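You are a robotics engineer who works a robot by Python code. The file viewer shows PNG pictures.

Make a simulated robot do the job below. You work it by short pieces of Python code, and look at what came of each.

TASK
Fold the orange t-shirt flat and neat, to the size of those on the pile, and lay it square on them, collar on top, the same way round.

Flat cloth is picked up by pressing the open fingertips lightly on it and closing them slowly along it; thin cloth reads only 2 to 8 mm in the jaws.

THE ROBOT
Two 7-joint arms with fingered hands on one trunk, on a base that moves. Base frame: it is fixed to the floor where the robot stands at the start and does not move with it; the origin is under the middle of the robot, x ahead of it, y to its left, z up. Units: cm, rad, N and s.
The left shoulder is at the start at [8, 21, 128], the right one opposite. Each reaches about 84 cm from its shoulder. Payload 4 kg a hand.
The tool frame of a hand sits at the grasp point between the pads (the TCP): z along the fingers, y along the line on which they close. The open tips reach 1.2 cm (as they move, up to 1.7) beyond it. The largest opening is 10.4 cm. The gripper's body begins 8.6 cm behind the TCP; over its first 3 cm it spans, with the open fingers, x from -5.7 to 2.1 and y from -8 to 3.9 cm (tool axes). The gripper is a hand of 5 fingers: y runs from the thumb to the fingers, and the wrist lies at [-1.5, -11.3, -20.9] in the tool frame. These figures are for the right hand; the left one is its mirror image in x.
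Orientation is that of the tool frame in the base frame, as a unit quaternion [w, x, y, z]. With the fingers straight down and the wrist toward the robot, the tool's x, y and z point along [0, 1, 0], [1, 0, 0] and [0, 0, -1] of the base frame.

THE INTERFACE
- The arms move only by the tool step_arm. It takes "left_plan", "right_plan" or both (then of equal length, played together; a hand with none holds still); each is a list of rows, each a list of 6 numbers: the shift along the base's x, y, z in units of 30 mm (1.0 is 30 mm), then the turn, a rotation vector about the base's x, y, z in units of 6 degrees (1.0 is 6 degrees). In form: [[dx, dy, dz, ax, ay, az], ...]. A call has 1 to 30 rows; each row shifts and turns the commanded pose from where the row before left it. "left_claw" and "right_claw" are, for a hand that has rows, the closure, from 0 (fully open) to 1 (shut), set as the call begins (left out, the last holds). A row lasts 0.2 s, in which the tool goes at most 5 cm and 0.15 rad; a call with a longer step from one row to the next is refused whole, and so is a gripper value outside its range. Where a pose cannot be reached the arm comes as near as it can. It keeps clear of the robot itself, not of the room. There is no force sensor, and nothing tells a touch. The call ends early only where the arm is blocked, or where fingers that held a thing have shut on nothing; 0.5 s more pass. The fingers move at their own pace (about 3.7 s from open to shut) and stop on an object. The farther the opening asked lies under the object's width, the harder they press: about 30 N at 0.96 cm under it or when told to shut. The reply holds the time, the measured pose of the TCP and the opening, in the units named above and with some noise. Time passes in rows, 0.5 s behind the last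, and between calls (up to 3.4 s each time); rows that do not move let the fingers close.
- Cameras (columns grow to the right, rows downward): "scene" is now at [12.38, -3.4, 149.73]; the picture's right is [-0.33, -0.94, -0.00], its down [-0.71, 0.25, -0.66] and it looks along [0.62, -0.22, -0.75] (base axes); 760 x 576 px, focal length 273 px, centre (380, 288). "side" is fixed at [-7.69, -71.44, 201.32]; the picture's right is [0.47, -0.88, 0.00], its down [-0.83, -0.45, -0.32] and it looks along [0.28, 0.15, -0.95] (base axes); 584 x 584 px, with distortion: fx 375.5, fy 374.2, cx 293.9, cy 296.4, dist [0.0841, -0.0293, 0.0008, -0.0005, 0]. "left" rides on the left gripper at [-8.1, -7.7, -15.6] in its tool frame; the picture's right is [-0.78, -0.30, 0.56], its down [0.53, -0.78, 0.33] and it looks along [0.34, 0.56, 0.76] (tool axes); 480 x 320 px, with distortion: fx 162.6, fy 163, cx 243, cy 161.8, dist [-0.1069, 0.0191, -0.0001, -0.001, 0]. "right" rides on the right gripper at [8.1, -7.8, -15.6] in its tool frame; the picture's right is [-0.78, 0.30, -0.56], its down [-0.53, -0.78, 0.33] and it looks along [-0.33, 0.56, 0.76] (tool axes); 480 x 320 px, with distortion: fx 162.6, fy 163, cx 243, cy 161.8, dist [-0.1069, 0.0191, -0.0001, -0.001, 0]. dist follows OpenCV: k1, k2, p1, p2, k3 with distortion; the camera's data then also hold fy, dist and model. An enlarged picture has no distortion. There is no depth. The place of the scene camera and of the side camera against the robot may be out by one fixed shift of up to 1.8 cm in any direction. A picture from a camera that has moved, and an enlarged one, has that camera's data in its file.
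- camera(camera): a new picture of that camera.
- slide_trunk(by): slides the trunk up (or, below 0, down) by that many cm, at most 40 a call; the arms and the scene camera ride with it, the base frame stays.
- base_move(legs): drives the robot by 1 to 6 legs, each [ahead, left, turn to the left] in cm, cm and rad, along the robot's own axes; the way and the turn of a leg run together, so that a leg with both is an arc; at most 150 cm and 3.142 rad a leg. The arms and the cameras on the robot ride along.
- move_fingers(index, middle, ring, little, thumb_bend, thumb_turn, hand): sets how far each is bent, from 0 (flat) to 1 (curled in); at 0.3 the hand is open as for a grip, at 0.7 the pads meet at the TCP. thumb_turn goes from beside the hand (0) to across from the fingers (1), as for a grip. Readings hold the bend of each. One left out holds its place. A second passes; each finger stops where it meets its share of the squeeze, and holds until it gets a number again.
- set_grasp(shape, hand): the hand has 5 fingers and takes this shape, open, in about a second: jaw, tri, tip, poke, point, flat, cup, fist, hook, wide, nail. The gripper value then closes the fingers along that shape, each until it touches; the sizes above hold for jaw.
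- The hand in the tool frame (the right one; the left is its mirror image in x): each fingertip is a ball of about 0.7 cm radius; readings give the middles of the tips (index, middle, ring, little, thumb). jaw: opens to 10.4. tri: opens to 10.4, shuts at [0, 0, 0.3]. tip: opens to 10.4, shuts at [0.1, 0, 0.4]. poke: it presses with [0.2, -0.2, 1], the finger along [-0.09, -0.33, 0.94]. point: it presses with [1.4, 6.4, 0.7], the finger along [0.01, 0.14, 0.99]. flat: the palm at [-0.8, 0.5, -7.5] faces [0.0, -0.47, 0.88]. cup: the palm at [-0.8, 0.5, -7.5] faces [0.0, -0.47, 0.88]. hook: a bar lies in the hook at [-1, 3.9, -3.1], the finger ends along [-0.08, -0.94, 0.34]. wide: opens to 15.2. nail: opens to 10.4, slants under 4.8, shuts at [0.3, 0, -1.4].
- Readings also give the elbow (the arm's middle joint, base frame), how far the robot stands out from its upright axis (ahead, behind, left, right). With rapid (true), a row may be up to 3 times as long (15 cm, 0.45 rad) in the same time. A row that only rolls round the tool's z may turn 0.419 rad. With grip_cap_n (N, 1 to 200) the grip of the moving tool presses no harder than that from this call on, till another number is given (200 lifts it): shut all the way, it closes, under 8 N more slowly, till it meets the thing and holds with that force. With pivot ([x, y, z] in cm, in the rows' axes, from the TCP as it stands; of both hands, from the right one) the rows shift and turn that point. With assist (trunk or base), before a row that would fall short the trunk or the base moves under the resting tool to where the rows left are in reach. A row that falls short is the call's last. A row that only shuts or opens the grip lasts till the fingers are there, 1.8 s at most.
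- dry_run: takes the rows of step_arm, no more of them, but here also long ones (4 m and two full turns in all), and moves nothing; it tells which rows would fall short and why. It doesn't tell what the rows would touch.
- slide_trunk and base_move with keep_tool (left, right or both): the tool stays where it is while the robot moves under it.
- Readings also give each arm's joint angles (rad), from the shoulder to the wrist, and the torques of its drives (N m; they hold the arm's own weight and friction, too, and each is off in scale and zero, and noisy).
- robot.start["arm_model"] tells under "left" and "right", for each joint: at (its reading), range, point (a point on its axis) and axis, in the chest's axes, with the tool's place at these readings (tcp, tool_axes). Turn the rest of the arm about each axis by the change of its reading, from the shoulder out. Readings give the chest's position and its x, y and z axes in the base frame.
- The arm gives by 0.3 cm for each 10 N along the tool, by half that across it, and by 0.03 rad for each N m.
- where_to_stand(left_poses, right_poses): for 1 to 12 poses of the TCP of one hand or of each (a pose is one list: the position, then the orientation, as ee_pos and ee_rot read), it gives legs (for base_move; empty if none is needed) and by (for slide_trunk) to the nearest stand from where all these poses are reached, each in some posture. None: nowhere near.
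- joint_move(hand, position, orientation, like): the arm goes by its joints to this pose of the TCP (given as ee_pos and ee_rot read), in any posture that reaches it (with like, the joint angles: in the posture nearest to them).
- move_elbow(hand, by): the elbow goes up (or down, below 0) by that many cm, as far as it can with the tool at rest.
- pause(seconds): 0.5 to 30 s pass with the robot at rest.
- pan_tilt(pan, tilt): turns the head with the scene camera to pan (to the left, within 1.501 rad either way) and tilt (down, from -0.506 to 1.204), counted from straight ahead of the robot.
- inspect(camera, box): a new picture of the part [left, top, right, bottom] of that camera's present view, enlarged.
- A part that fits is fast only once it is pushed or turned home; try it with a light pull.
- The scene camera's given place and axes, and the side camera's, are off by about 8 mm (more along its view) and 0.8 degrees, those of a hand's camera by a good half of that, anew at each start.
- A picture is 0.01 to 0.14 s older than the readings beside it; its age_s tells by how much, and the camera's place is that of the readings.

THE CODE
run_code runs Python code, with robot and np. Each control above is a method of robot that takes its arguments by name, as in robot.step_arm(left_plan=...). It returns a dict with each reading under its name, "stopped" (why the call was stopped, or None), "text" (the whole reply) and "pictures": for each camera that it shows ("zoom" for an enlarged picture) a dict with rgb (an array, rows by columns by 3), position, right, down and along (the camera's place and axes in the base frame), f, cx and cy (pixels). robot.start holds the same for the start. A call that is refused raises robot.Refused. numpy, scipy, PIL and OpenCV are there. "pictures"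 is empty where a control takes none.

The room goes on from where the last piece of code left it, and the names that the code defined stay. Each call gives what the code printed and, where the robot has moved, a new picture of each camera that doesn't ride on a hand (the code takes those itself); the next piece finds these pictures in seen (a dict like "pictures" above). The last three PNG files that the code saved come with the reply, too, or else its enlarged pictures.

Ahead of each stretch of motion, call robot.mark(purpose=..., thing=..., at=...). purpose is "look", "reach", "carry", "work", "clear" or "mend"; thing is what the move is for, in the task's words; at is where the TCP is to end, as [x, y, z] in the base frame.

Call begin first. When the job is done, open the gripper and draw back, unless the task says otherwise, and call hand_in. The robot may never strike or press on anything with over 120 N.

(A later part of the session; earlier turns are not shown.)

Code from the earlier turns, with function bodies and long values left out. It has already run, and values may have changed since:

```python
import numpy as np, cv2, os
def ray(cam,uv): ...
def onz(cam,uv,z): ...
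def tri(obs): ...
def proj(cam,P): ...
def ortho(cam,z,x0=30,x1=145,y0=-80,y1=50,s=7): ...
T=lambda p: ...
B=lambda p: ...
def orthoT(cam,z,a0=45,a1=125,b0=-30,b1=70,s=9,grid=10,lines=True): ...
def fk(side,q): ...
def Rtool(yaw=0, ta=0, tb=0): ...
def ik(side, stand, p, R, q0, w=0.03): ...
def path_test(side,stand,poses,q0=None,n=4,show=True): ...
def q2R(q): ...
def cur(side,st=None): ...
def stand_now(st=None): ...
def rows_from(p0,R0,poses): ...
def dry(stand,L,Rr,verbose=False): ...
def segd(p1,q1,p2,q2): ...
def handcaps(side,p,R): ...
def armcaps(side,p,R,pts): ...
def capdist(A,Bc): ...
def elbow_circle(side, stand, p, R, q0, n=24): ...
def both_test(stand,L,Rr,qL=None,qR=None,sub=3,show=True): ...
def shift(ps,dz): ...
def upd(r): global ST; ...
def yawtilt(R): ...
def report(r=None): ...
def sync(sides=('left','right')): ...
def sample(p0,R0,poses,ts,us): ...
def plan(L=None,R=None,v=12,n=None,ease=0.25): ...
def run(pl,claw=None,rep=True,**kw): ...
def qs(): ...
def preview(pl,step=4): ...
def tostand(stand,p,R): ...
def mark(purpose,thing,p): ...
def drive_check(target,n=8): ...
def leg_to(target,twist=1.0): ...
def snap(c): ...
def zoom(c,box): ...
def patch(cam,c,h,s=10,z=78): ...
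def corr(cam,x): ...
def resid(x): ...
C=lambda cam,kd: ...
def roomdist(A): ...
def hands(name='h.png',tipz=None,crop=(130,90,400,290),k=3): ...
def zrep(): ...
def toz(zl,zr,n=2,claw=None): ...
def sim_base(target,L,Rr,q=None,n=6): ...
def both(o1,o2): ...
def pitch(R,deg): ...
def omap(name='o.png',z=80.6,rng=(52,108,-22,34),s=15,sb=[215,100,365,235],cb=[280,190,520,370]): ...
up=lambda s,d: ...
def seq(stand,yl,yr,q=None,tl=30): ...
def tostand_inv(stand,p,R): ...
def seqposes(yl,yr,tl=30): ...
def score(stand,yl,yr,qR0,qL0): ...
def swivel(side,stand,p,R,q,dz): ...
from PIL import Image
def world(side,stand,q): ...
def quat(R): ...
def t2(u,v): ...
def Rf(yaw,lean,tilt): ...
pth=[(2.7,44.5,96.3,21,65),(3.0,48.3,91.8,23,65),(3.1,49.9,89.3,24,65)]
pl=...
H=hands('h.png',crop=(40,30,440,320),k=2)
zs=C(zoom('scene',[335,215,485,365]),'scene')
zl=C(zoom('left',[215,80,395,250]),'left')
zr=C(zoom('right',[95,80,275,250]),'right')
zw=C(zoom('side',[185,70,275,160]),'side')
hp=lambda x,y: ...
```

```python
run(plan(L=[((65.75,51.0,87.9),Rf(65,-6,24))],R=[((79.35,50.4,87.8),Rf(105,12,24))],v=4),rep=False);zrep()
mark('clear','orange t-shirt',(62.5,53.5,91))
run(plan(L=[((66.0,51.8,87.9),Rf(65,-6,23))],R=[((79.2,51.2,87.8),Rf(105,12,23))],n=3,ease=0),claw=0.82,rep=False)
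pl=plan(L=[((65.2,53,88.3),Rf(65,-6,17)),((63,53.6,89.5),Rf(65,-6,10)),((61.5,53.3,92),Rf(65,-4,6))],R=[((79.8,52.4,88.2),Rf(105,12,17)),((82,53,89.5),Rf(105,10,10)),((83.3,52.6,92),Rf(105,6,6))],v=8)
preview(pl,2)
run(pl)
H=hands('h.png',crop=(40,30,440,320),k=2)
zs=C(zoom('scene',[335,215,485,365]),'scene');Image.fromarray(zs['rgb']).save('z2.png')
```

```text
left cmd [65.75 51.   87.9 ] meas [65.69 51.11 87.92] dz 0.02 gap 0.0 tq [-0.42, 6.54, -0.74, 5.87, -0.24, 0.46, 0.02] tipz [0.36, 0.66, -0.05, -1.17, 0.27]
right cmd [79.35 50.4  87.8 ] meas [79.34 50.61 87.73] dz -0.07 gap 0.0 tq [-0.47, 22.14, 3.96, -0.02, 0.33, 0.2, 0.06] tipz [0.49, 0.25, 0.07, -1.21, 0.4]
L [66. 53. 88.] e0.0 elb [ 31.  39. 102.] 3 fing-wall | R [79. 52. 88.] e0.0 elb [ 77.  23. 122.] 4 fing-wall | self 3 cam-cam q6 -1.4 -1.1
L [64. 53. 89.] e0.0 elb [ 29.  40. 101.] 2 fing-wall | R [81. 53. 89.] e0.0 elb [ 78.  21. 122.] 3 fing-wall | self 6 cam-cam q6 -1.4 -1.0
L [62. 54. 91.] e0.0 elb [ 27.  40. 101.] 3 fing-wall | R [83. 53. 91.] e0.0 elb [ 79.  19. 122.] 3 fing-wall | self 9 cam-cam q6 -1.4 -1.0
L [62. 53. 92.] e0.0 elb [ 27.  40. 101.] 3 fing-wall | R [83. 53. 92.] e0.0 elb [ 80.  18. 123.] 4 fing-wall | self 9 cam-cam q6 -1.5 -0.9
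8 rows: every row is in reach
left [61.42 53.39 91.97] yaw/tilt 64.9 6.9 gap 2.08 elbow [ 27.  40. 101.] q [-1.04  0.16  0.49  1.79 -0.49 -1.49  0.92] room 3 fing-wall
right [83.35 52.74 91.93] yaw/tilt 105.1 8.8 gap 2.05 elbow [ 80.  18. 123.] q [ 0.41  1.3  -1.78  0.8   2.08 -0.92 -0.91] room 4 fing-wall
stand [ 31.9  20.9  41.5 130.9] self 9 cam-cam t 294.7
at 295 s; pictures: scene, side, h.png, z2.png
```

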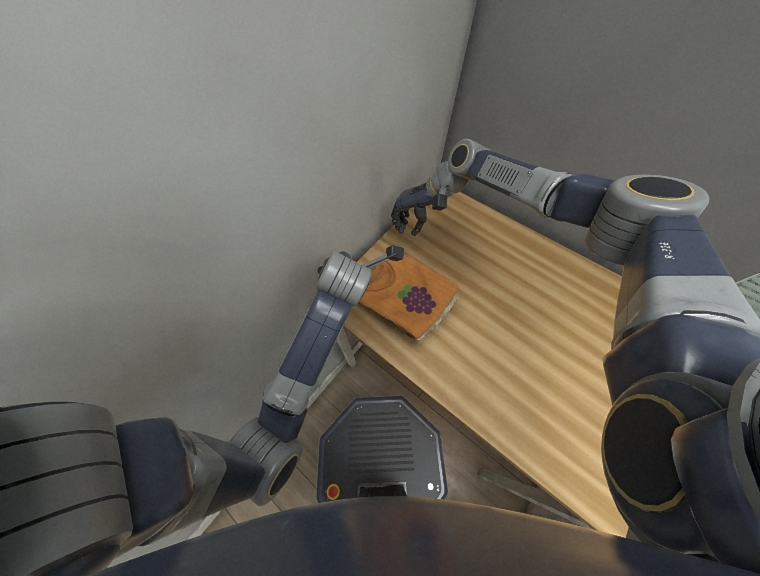

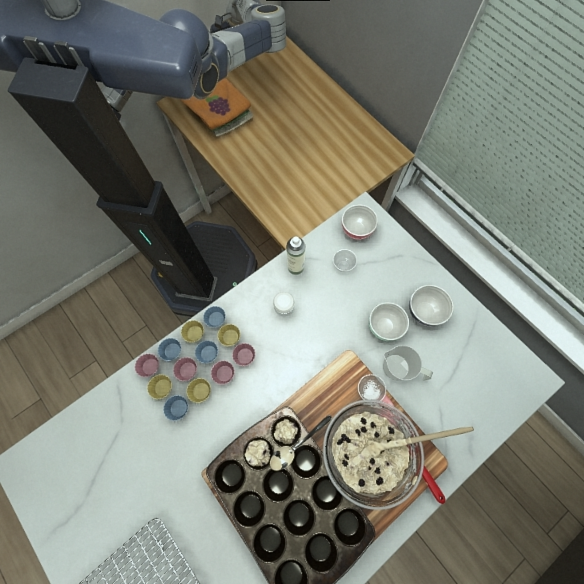

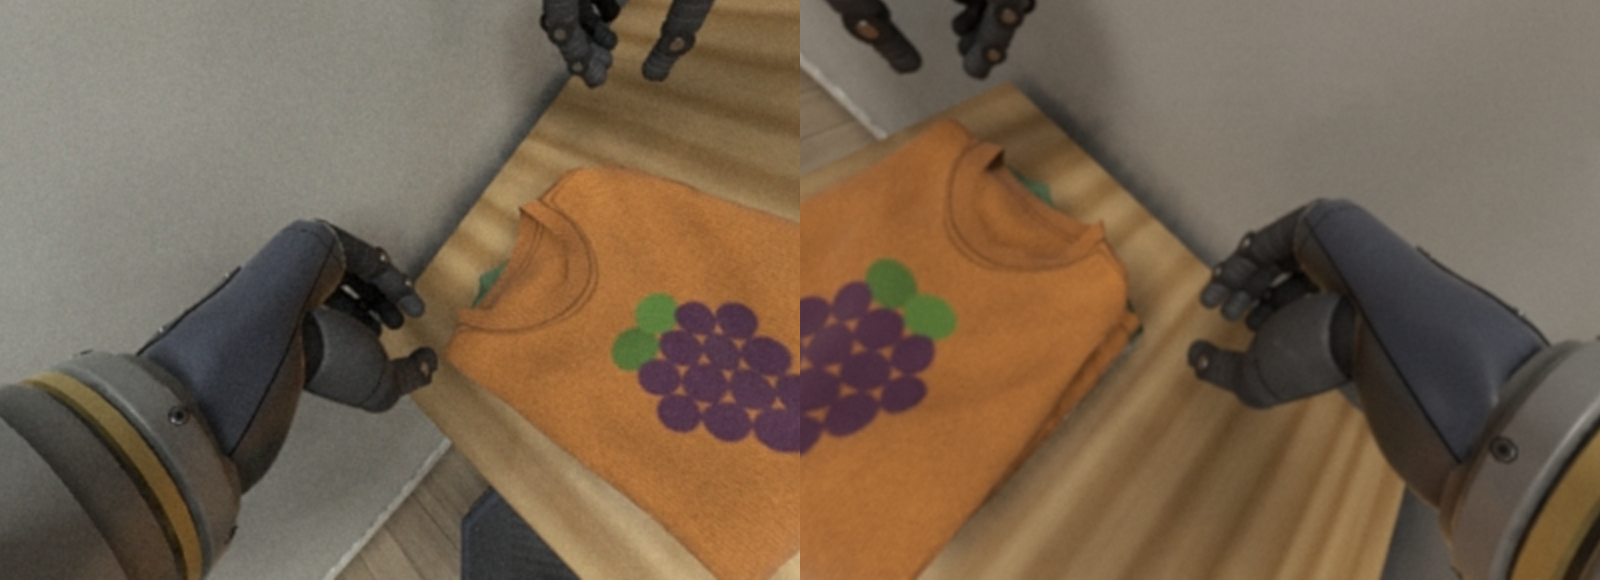

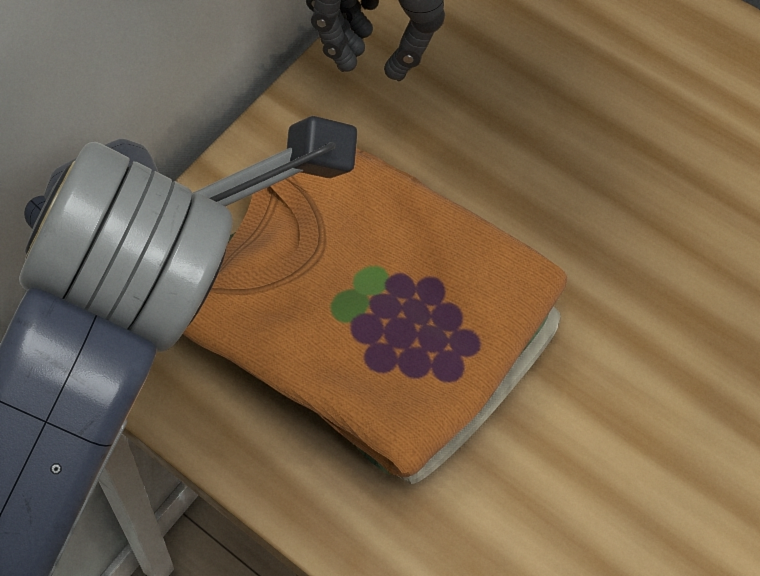

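```python
zl=C(zoom('left',[235,90,435,290]),'left');zr=C(zoom('right',[40,70,240,270]),'right')
Image.fromarray(np.hstack([cv2.resize(z['rgb'],None,fx=2,fy=2,interpolation=cv2.INTER_CUBIC) for z in (zl,zr)])).save('z.png')
zw=C(zoom('side',[175,65,265,155]),'side');Image.fromarray(zw['rgb']).save('z3.png')
for n,u,v in (('far tip',(519,207),(1102,222)),('near tip',(458,312),(1003,150)),('near sh',(447,352),(950,120)),('far sh',(580,168),(1126,272)),('leaf',(655,313),(932,317)),('leaf2',(634,348),(890,283)),('neck',(590,300),(975,258)),('grape',(659,378),(852,300)),('grape2',(737,320),(903,395))):
    p,res=tri([(H['left'],hp(*u)),(H['right'],hp(v[0]-800,v[1]))]);print(n,T(p).round(1),np.round(res,2))
Image.fromarray(np.hstack([orthoT(c,86.5,57,87,27,62,18,5) for c in (H['left'],H['right'],zs)])).save('o3.png')
```

```text
far tip [73.6 55.5 86.4] [0.14 0.14]
near tip [64.1 54.8 85. ] [0.13 0.13]
near sh [61.4 52.8 87. ] [0.08 0.08]
far sh [77.6 52.9 88.2] [0.11 0.11]
leaf [71.6 43.8 86.9] [0.16 0.16]
leaf2 [69.  43.6 87.6] [0.17 0.17]
neck [70.2 47.5 86.4] [0.06 0.06]
grape [68.4 41.8 87.3] [0.11 0.11]
grape2 [73.7 40.2 86.7] [0.15 0.15]
at 295 s; pictures: z.png, z3.png, o3.png
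```

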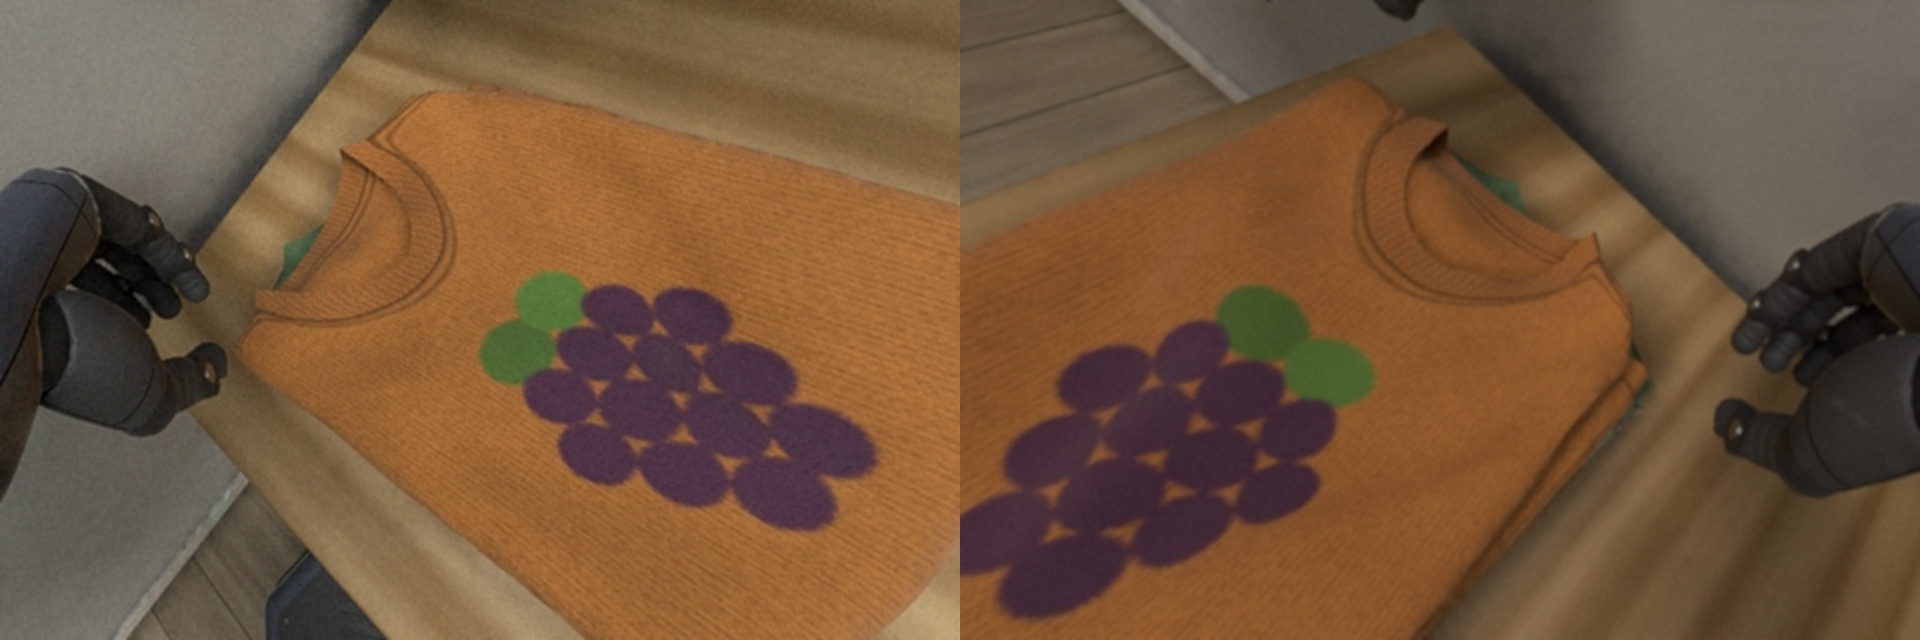

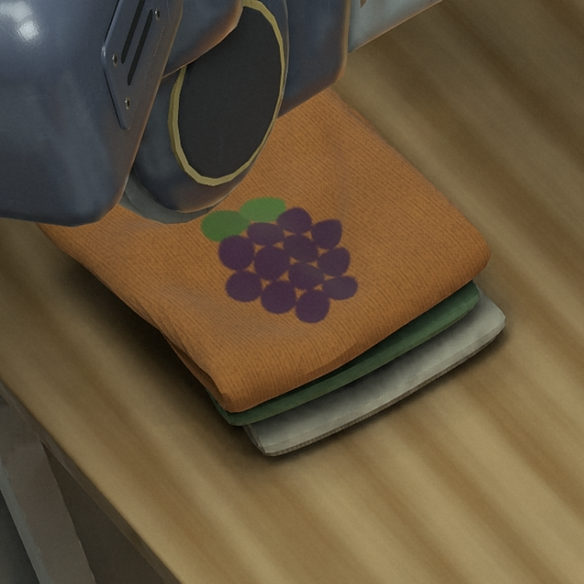

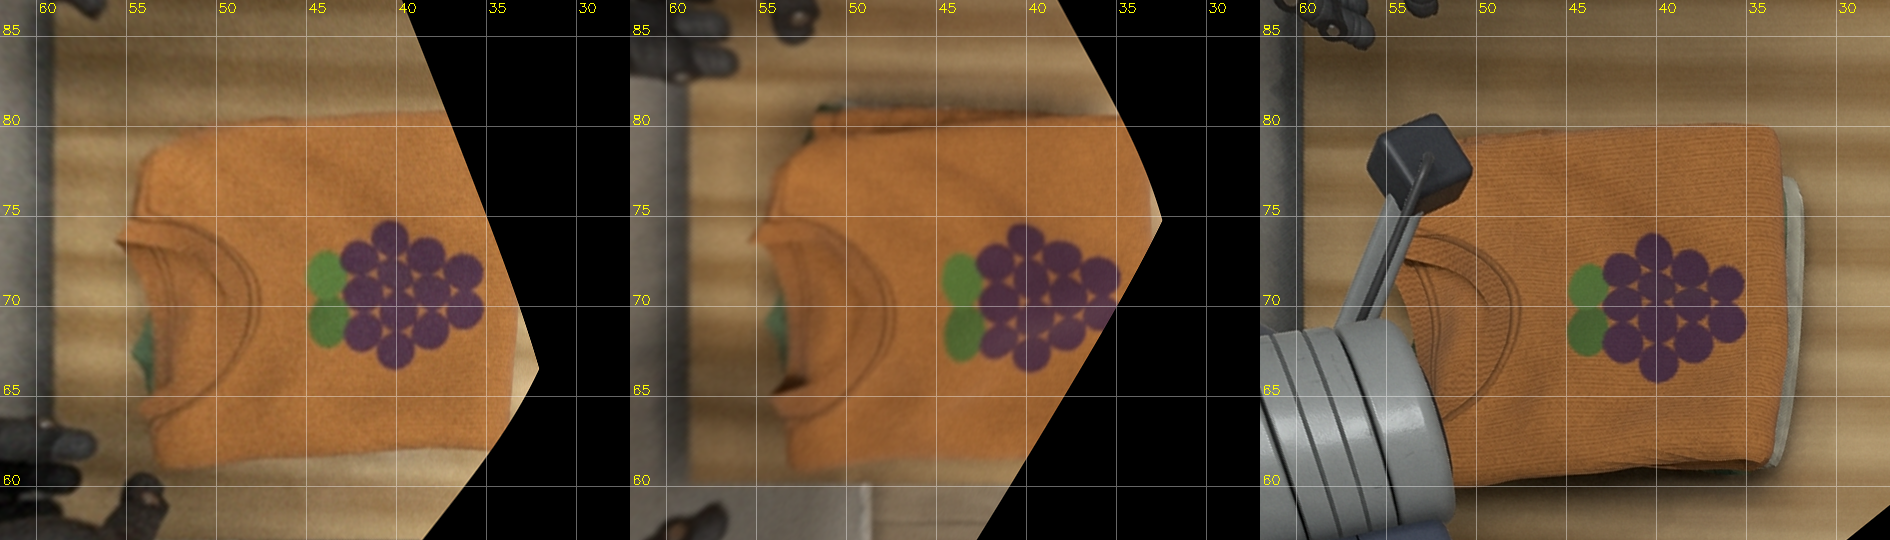

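```python
RP=Rtool(93)
mark('mend','orange t-shirt',(61.3,48.4,85.9))
pl=plan(L=[((59.8,50.5,91),Rtool(80)),((59.0,48.6,88.5),RP),((59.2,48.4,86.1),RP)],v=10)
preview(pl,4)
run(pl,claw=0.6,rep=False)
h0=C(snap('left'),'left')
run(plan(L=[((59.8,48.4,85.9),RP),((61.3,48.4,85.9),RP)],v=3))
H=hands('h.png',crop=(40,30,440,320),k=2)
Image.fromarray(np.hstack([orthoT(c,86.5,57,87,27,62,18,5) for c in (h0,H['left'],H['right'])])).save('o3.png')
```

```text
L [60. 51. 91.] e0.0 elb [ 28.  39. 101.] 6 fing-wall | R [83. 53. 92.] e0.0 elb [ 80.  18. 123.] 4 fing-wall | self 8 cam-cam q6 -1.6 -0.9
L [59. 49. 89.] e0.0 elb [ 29.  38. 102.] 9 fing-wall | R [83. 53. 92.] e0.0 elb [ 80.  18. 123.] 4 fing-wall | self 7 cam-cam q6 -1.8 -0.9
L [59. 48. 86.] e0.0 elb [ 29.  38. 101.] 9 fing-wall | R [83. 53. 92.] e0.0 elb [ 80.  18. 123.] 4 fing-wall | self 8 cam-cam q6 -1.7 -0.9
11 rows: every row is in reach
left [61.2  48.45 85.87] yaw/tilt 93.0 0.3 gap 4.22 elbow [ 30.  38. 102.] q [-1.21  0.31  0.46  1.39 -0.79 -1.7   1.58] room 9 fing-wall
right [83.37 52.73 91.93] yaw/tilt 105.1 8.8 gap 2.05 elbow [ 80.  18. 123.] q [ 0.4   1.3  -1.78  0.8   2.08 -0.91 -0.92] room 4 fing-wall
stand [ 31.9  20.9  41.5 131. ] self 7 cam-cam t 298.8
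at 299 s; pictures: scene, side, h.png, o3.png
```

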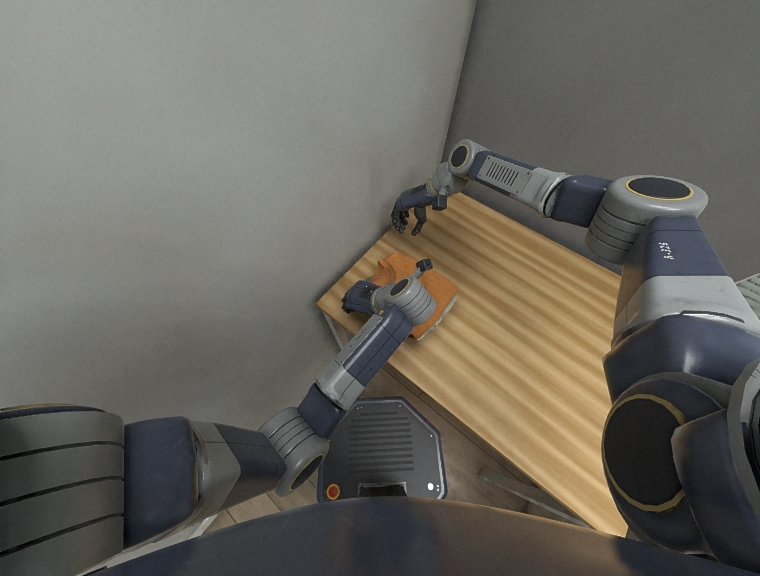

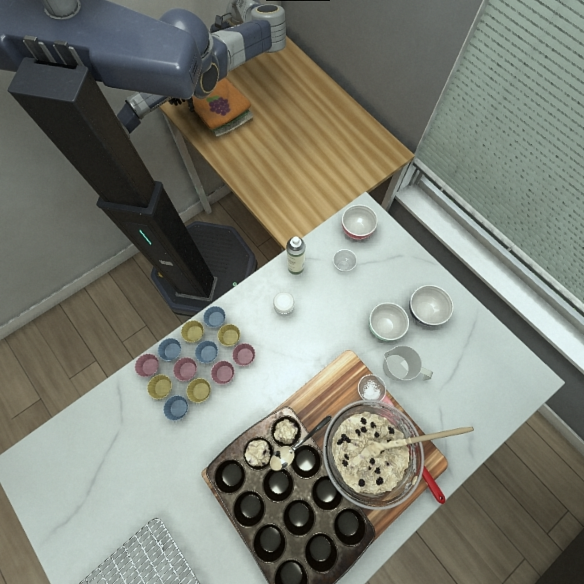

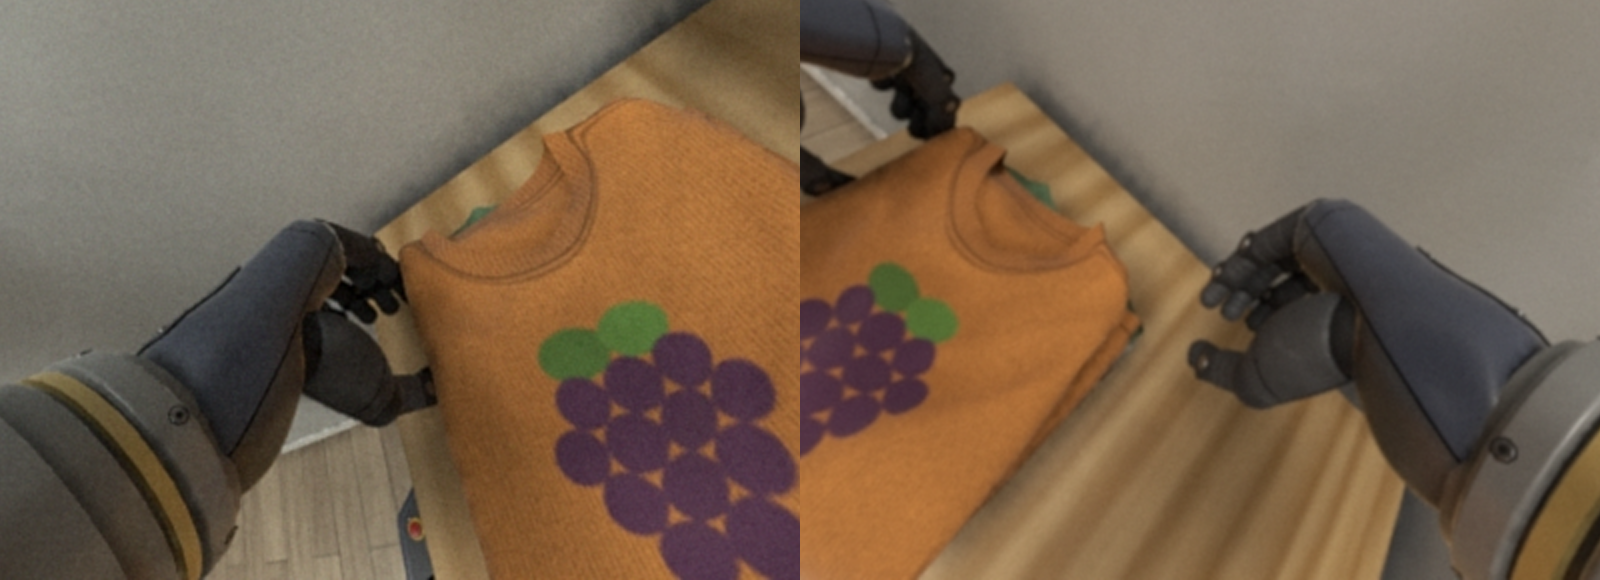

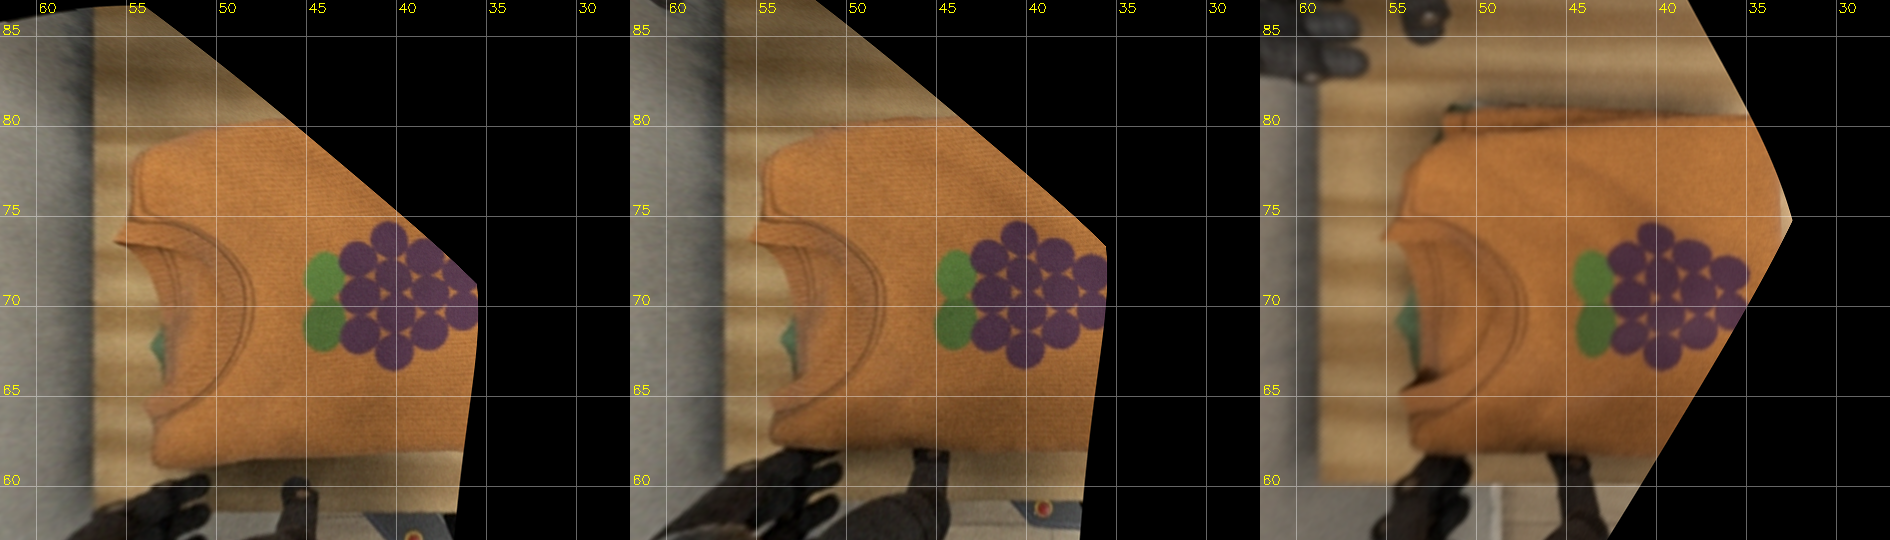

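```python
RD=Rtool(136,0,4)
pl=plan(R=[((80.5,50.5,91.5),Rtool(122,0,6)),((76.6,48.6,89.8),RD),((75.9,48.3,88.3),RD)],v=10)
preview(pl,3)
mark('mend','orange t-shirt',(78.2,48.2,86.3))
run(pl,rep=False)
run(plan(R=[((75.9,48.3,86.3),RD)],v=3));zrep()
H=hands('h.png',crop=(40,30,440,320),k=2)
Image.fromarray(np.hstack([orthoT(c,86.5,57,87,27,62,18,5) for c in (H['left'],H['right'])])).save('o3.png')
```

```text
L [61. 48. 86.] e0.0 elb [ 31.  37. 102.] 9 fing-wall | R [82. 52. 92.] e0.0 elb [ 80.  16. 122.] 5 fing-wall | self 6 cam-cam q6 -1.7 -1.0
L [61. 48. 86.] e0.0 elb [ 31.  37. 102.] 9 fing-wall | R [80. 50. 91.] e0.0 elb [ 79.  15. 121.] 7 fing-wall | self 5 cam-cam q6 -1.7 -1.0
L [61. 48. 86.] e0.0 elb [ 31.  37. 102.] 9 fing-wall | R [76. 49. 90.] e0.0 elb [ 79.  15. 120.] 8 fing-wall | self 4 cam-cam q6 -1.7 -1.1
L [61. 48. 86.] e0.0 elb [ 31.  37. 102.] 9 fing-wall | R [76. 48. 88.] e0.0 elb [ 79.  14. 119.] 9 fing-wall | self 3 cam-cam q6 -1.7 -1.1
11 rows: every row is in reach
left [61.17 48.47 85.91] yaw/tilt 92.9 0.3 gap 4.22 elbow [ 30.  38. 102.] q [-1.21  0.31  0.46  1.39 -0.79 -1.7   1.58] room 9 fing-wall
right [75.94 48.45 86.39] yaw/tilt 135.6 4.2 gap 2.01 elbow [ 79.  15. 118.] q [ 0.49  1.12 -1.75  0.89  2.09 -1.03 -1.5 ] room 9 fing-wall
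stand [ 31.9  20.9  41.5 131. ] self 2 cam-cam t 303.3
left cmd [61.3 48.4 85.9] meas [61.17 48.47 85.91] dz 0.01 gap 4.22 tq [-0.43, 7.26, -0.7, 4.94, -0.93, -0.06, 0.01] tipz [0.43, 0.43, -0.02, -1.2, 0.3]
right cmd [75.9 48.3 86.3] meas [75.94 48.45 86.39] dz 0.09 gap 2.01 tq [0.59, 17.23, 4.26, 2.48, 0.31, 0.06, 0.0] tipz [0.44, 0.41, 0.0, -1.14, 0.34]
at 304 s; pictures: scene, side, h.png, o3.png
```

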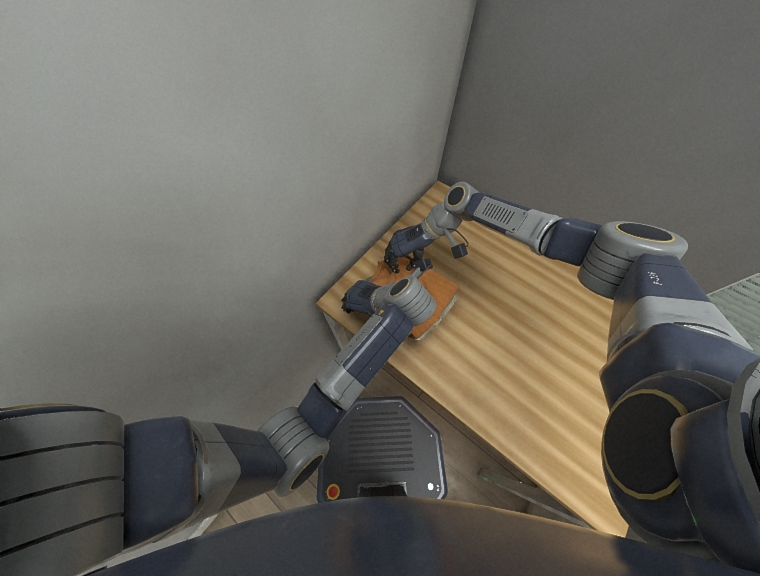

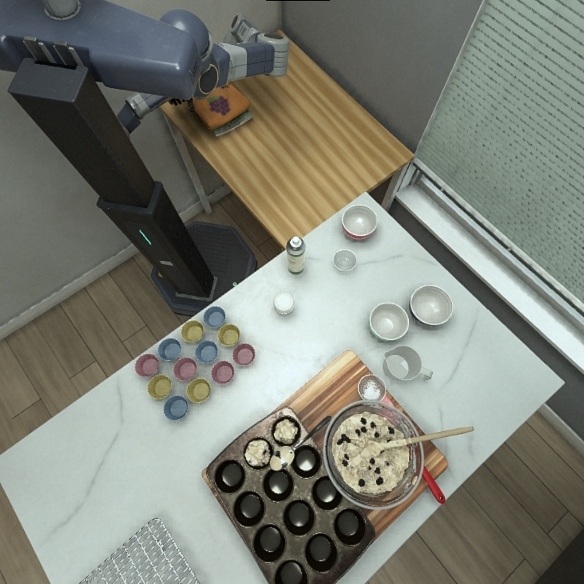

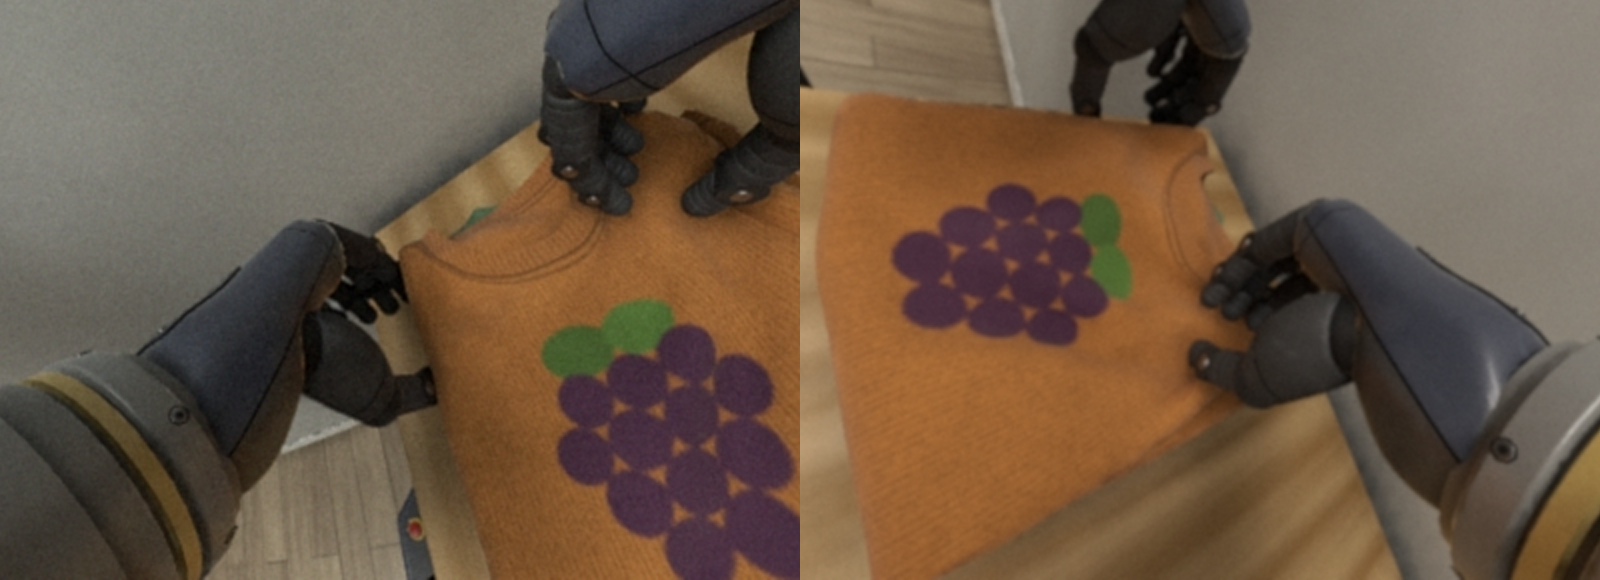

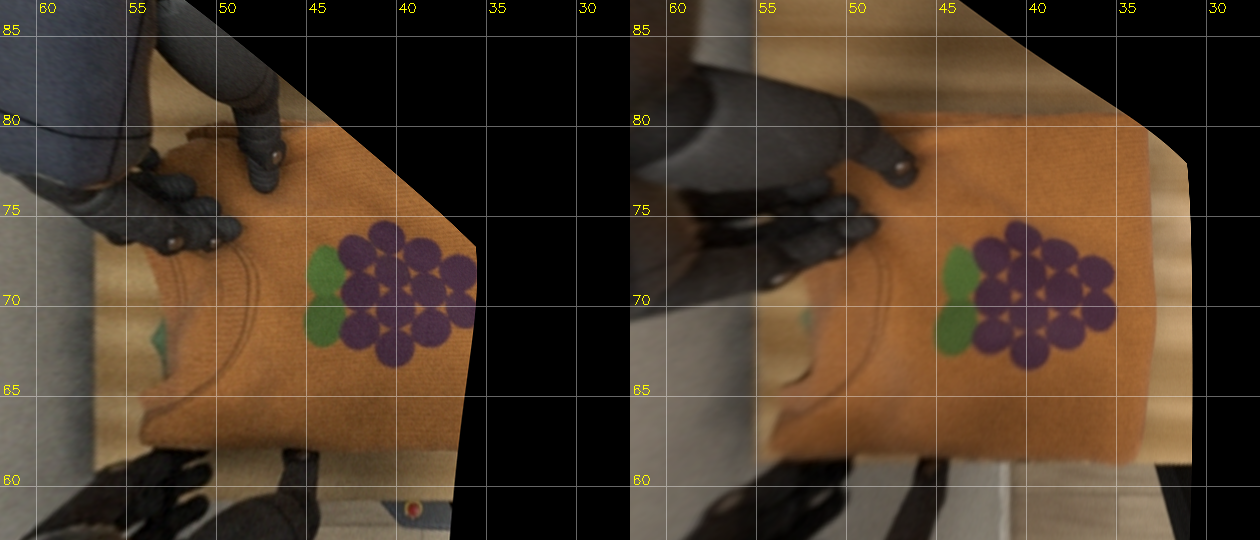

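```python
run(plan(L=[((61.35,48.4,85.9),RP),((61.7,48.4,85.9),RP)],R=[((76.0,48.3,86.5),RD),((77.3,48.25,86.5),RD)],v=2),rep=False);zrep()
H0=H;H=hands('h.png',crop=(40,30,440,320),k=2)
Image.fromarray(np.hstack([orthoT(c,86.5,57,87,27,62,18,5) for c in (H0['left'],H['left'],H['right'])])).save('o3.png')
zw2=C(zoom('side',[175,65,265,155]),'side');Image.fromarray(np.hstack([zw['rgb'],zw2['rgb']])).save('z3.png')
```

```text
left cmd [61.7 48.4 85.9] meas [61.59 48.49 85.92] dz 0.02 gap 4.22 tq [-0.5, 7.11, -0.64, 5.31, -0.91, -0.09, -0.01] tipz [0.43, 0.43, -0.02, -1.2, 0.3]
right cmd [77.3  48.25 86.5 ] meas [77.32 48.37 86.53] dz 0.03 gap 1.88 tq [-0.13, 19.8, 4.84, 1.82, 0.46, 0.1, -0.01] tipz [0.44, 0.42, 0.0, -1.14, 0.34]
at 307 s; pictures: scene, side, h.png, o3.png, z3.png
```

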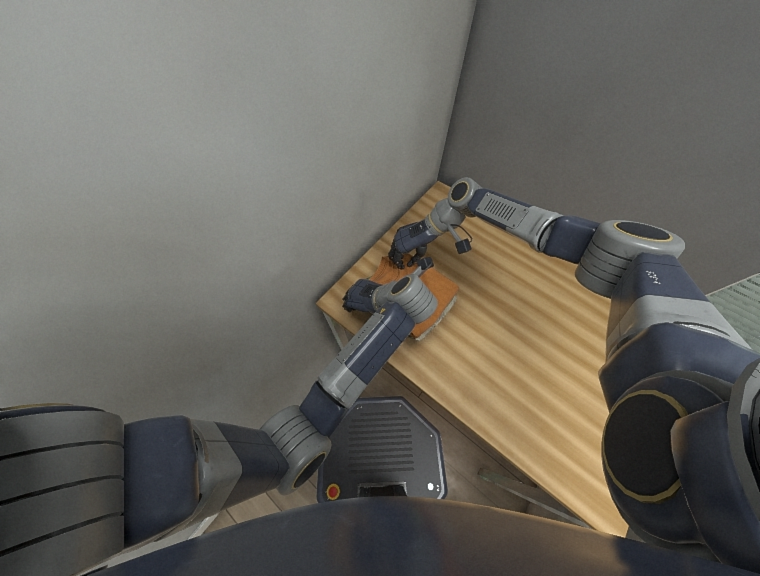

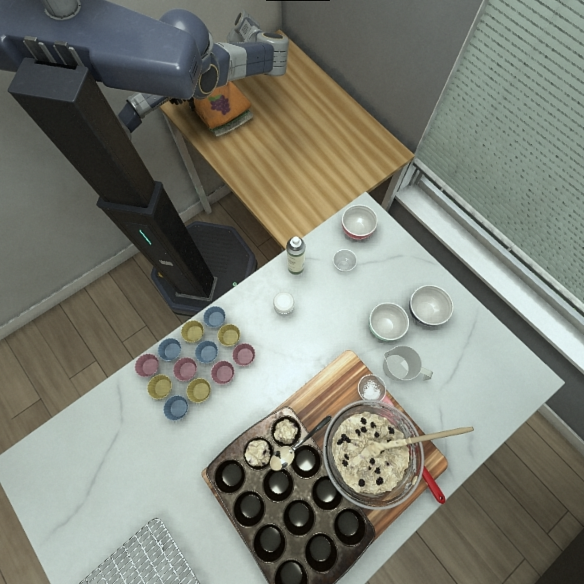

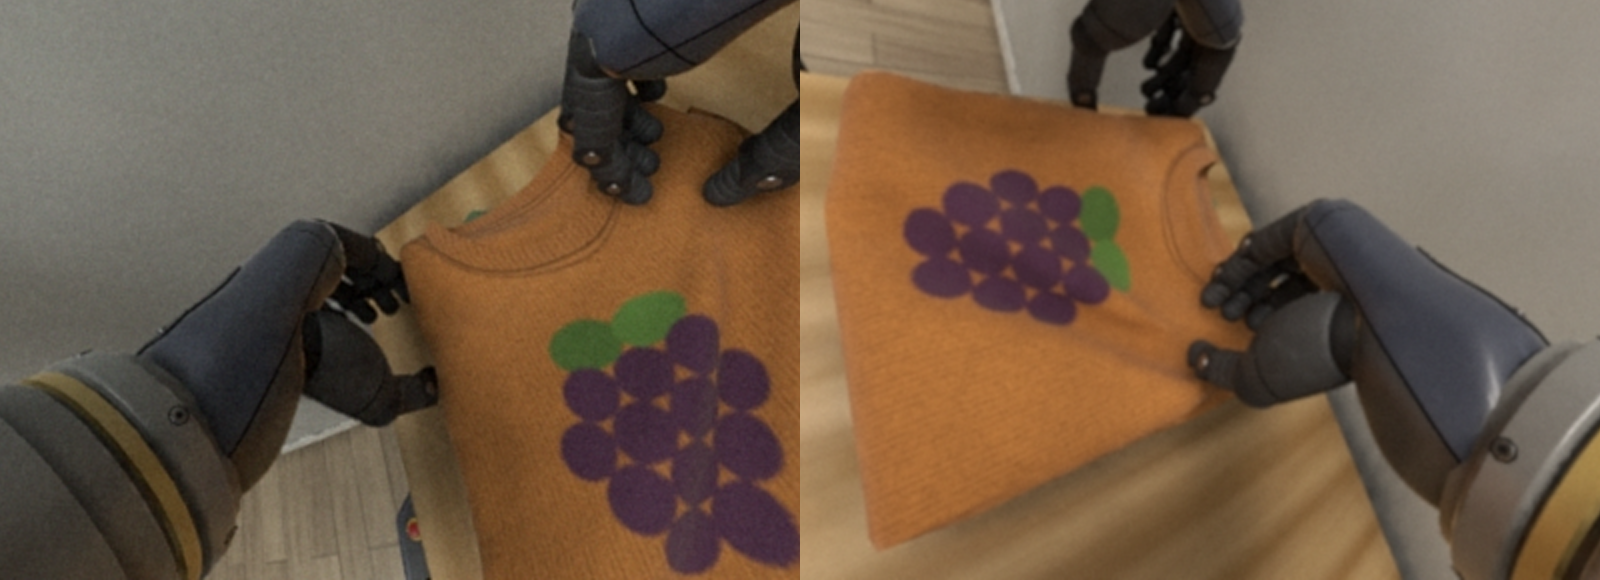

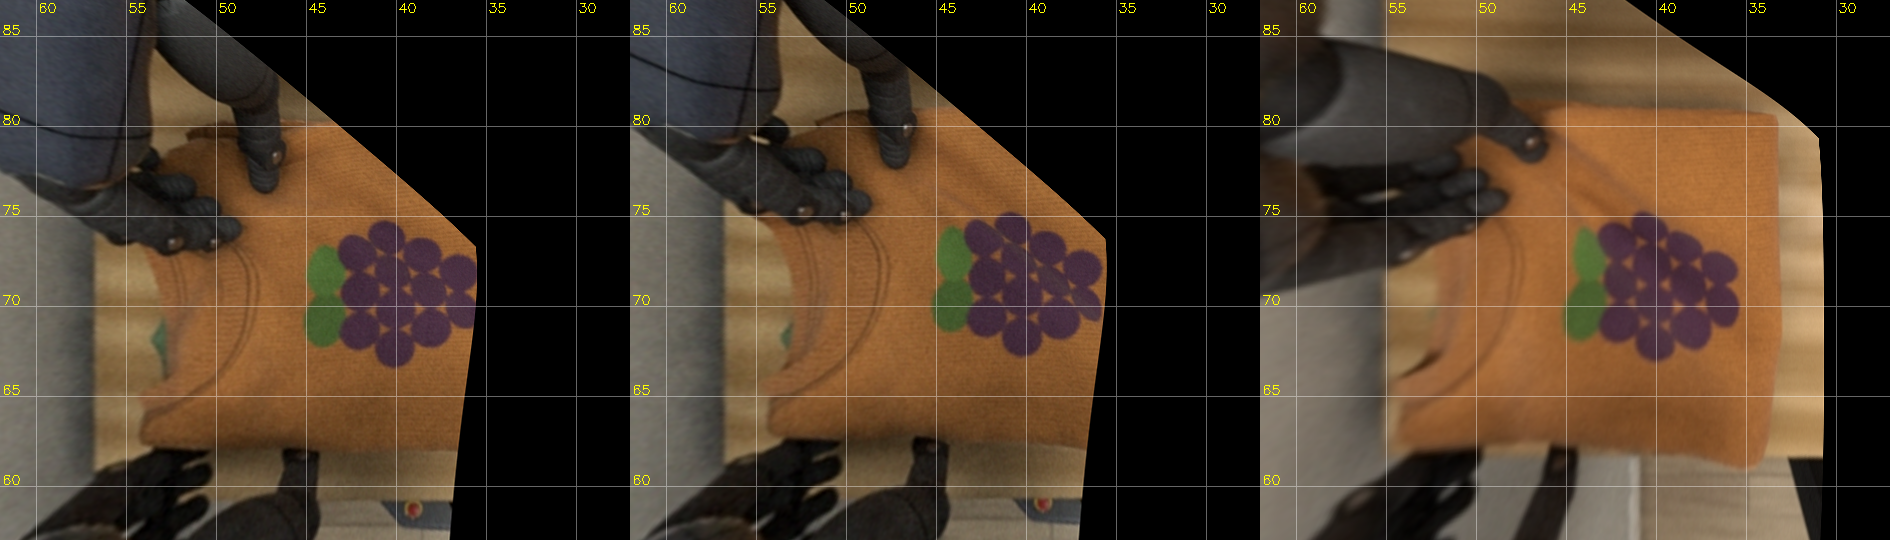

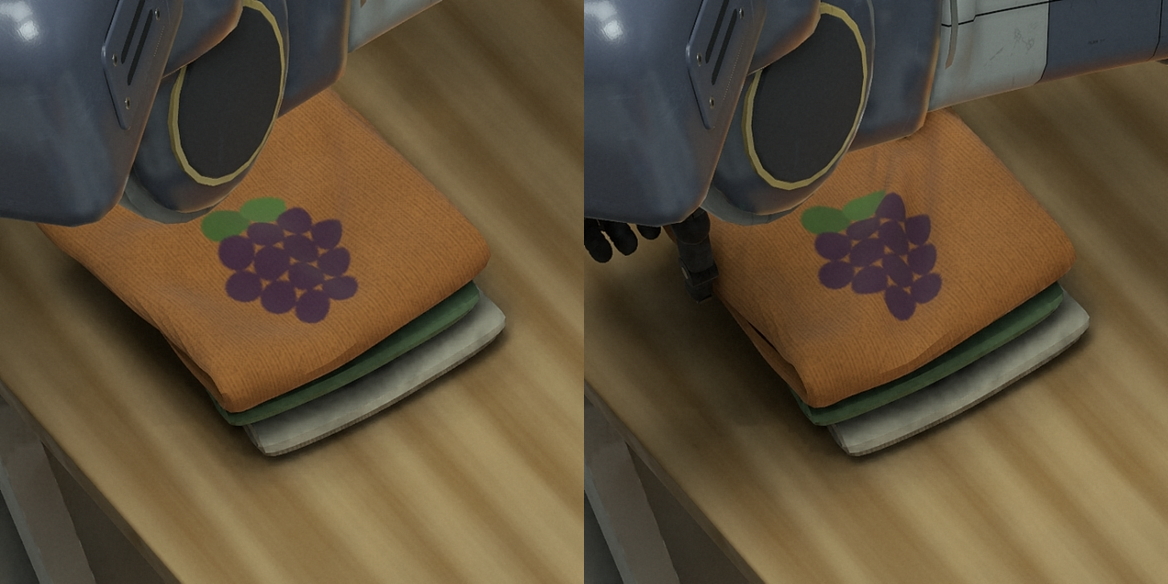

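```python
run(plan(L=[((62.35,48.7,85.9),RP)],R=[((78.55,47.3,86.5),RD)],v=2),rep=False);zrep()
h1=C(snap('left'),'left')
mark('clear','orange t-shirt',(79.5,46.5,93))
run(plan(L=[((62.2,48.7,85.95),RP),((60.6,48.6,86.8),RP),((59.3,48,92),RP)],R=[((78.55,47.3,88.3),RD),((78.8,47.2,90),RD),((81,46.5,93),Rtool(128,0,4))],v=7))
H=hands('h.png',crop=(40,30,440,320),k=2)
Image.fromarray(np.hstack([orthoT(c,86.5,57,87,27,62,18,5) for c in (h1,H['left'],H['right'])])).save('o3.png')
zw2=C(zoom('side',[175,65,265,155]),'side');Image.fromarray(np.hstack([zw['rgb'],zw2['rgb']])).save('z3.png')
```

```text
left cmd [62.35 48.7  85.9 ] meas [62.25 48.76 85.87] dz -0.03 gap 4.22 tq [-0.48, 7.02, -0.66, 5.31, -0.92, -0.11, 0.02] tipz [0.43, 0.43, -0.02, -1.2, 0.3]
right cmd [78.55 47.3  86.5 ] meas [78.59 47.42 86.46] dz -0.04 gap 0.92 tq [0.09, 19.23, 4.3, 1.73, 0.37, 0.04, 0.05] tipz [0.45, 0.41, 0.03, -1.19, 0.34]
left [59.25 48.14 92.02] yaw/tilt 93.0 0.3 gap 4.22 elbow [ 30.  38. 102.] q [-1.22  0.31  0.43  1.6  -0.82 -1.88  1.46] room 9 fing-wall
right [81.12 46.57 92.94] yaw/tilt 127.9 4.2 gap 1.91 elbow [ 81.  11. 122.] q [ 0.62  1.25 -1.73  0.99  2.11 -1.07 -1.36] room 10 fing-wall
stand [ 31.9  20.9  41.5 131. ] self 8 cam-cam t 311.7
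at 312 s; pictures: scene, side, h.png, o3.png, z3.png
```

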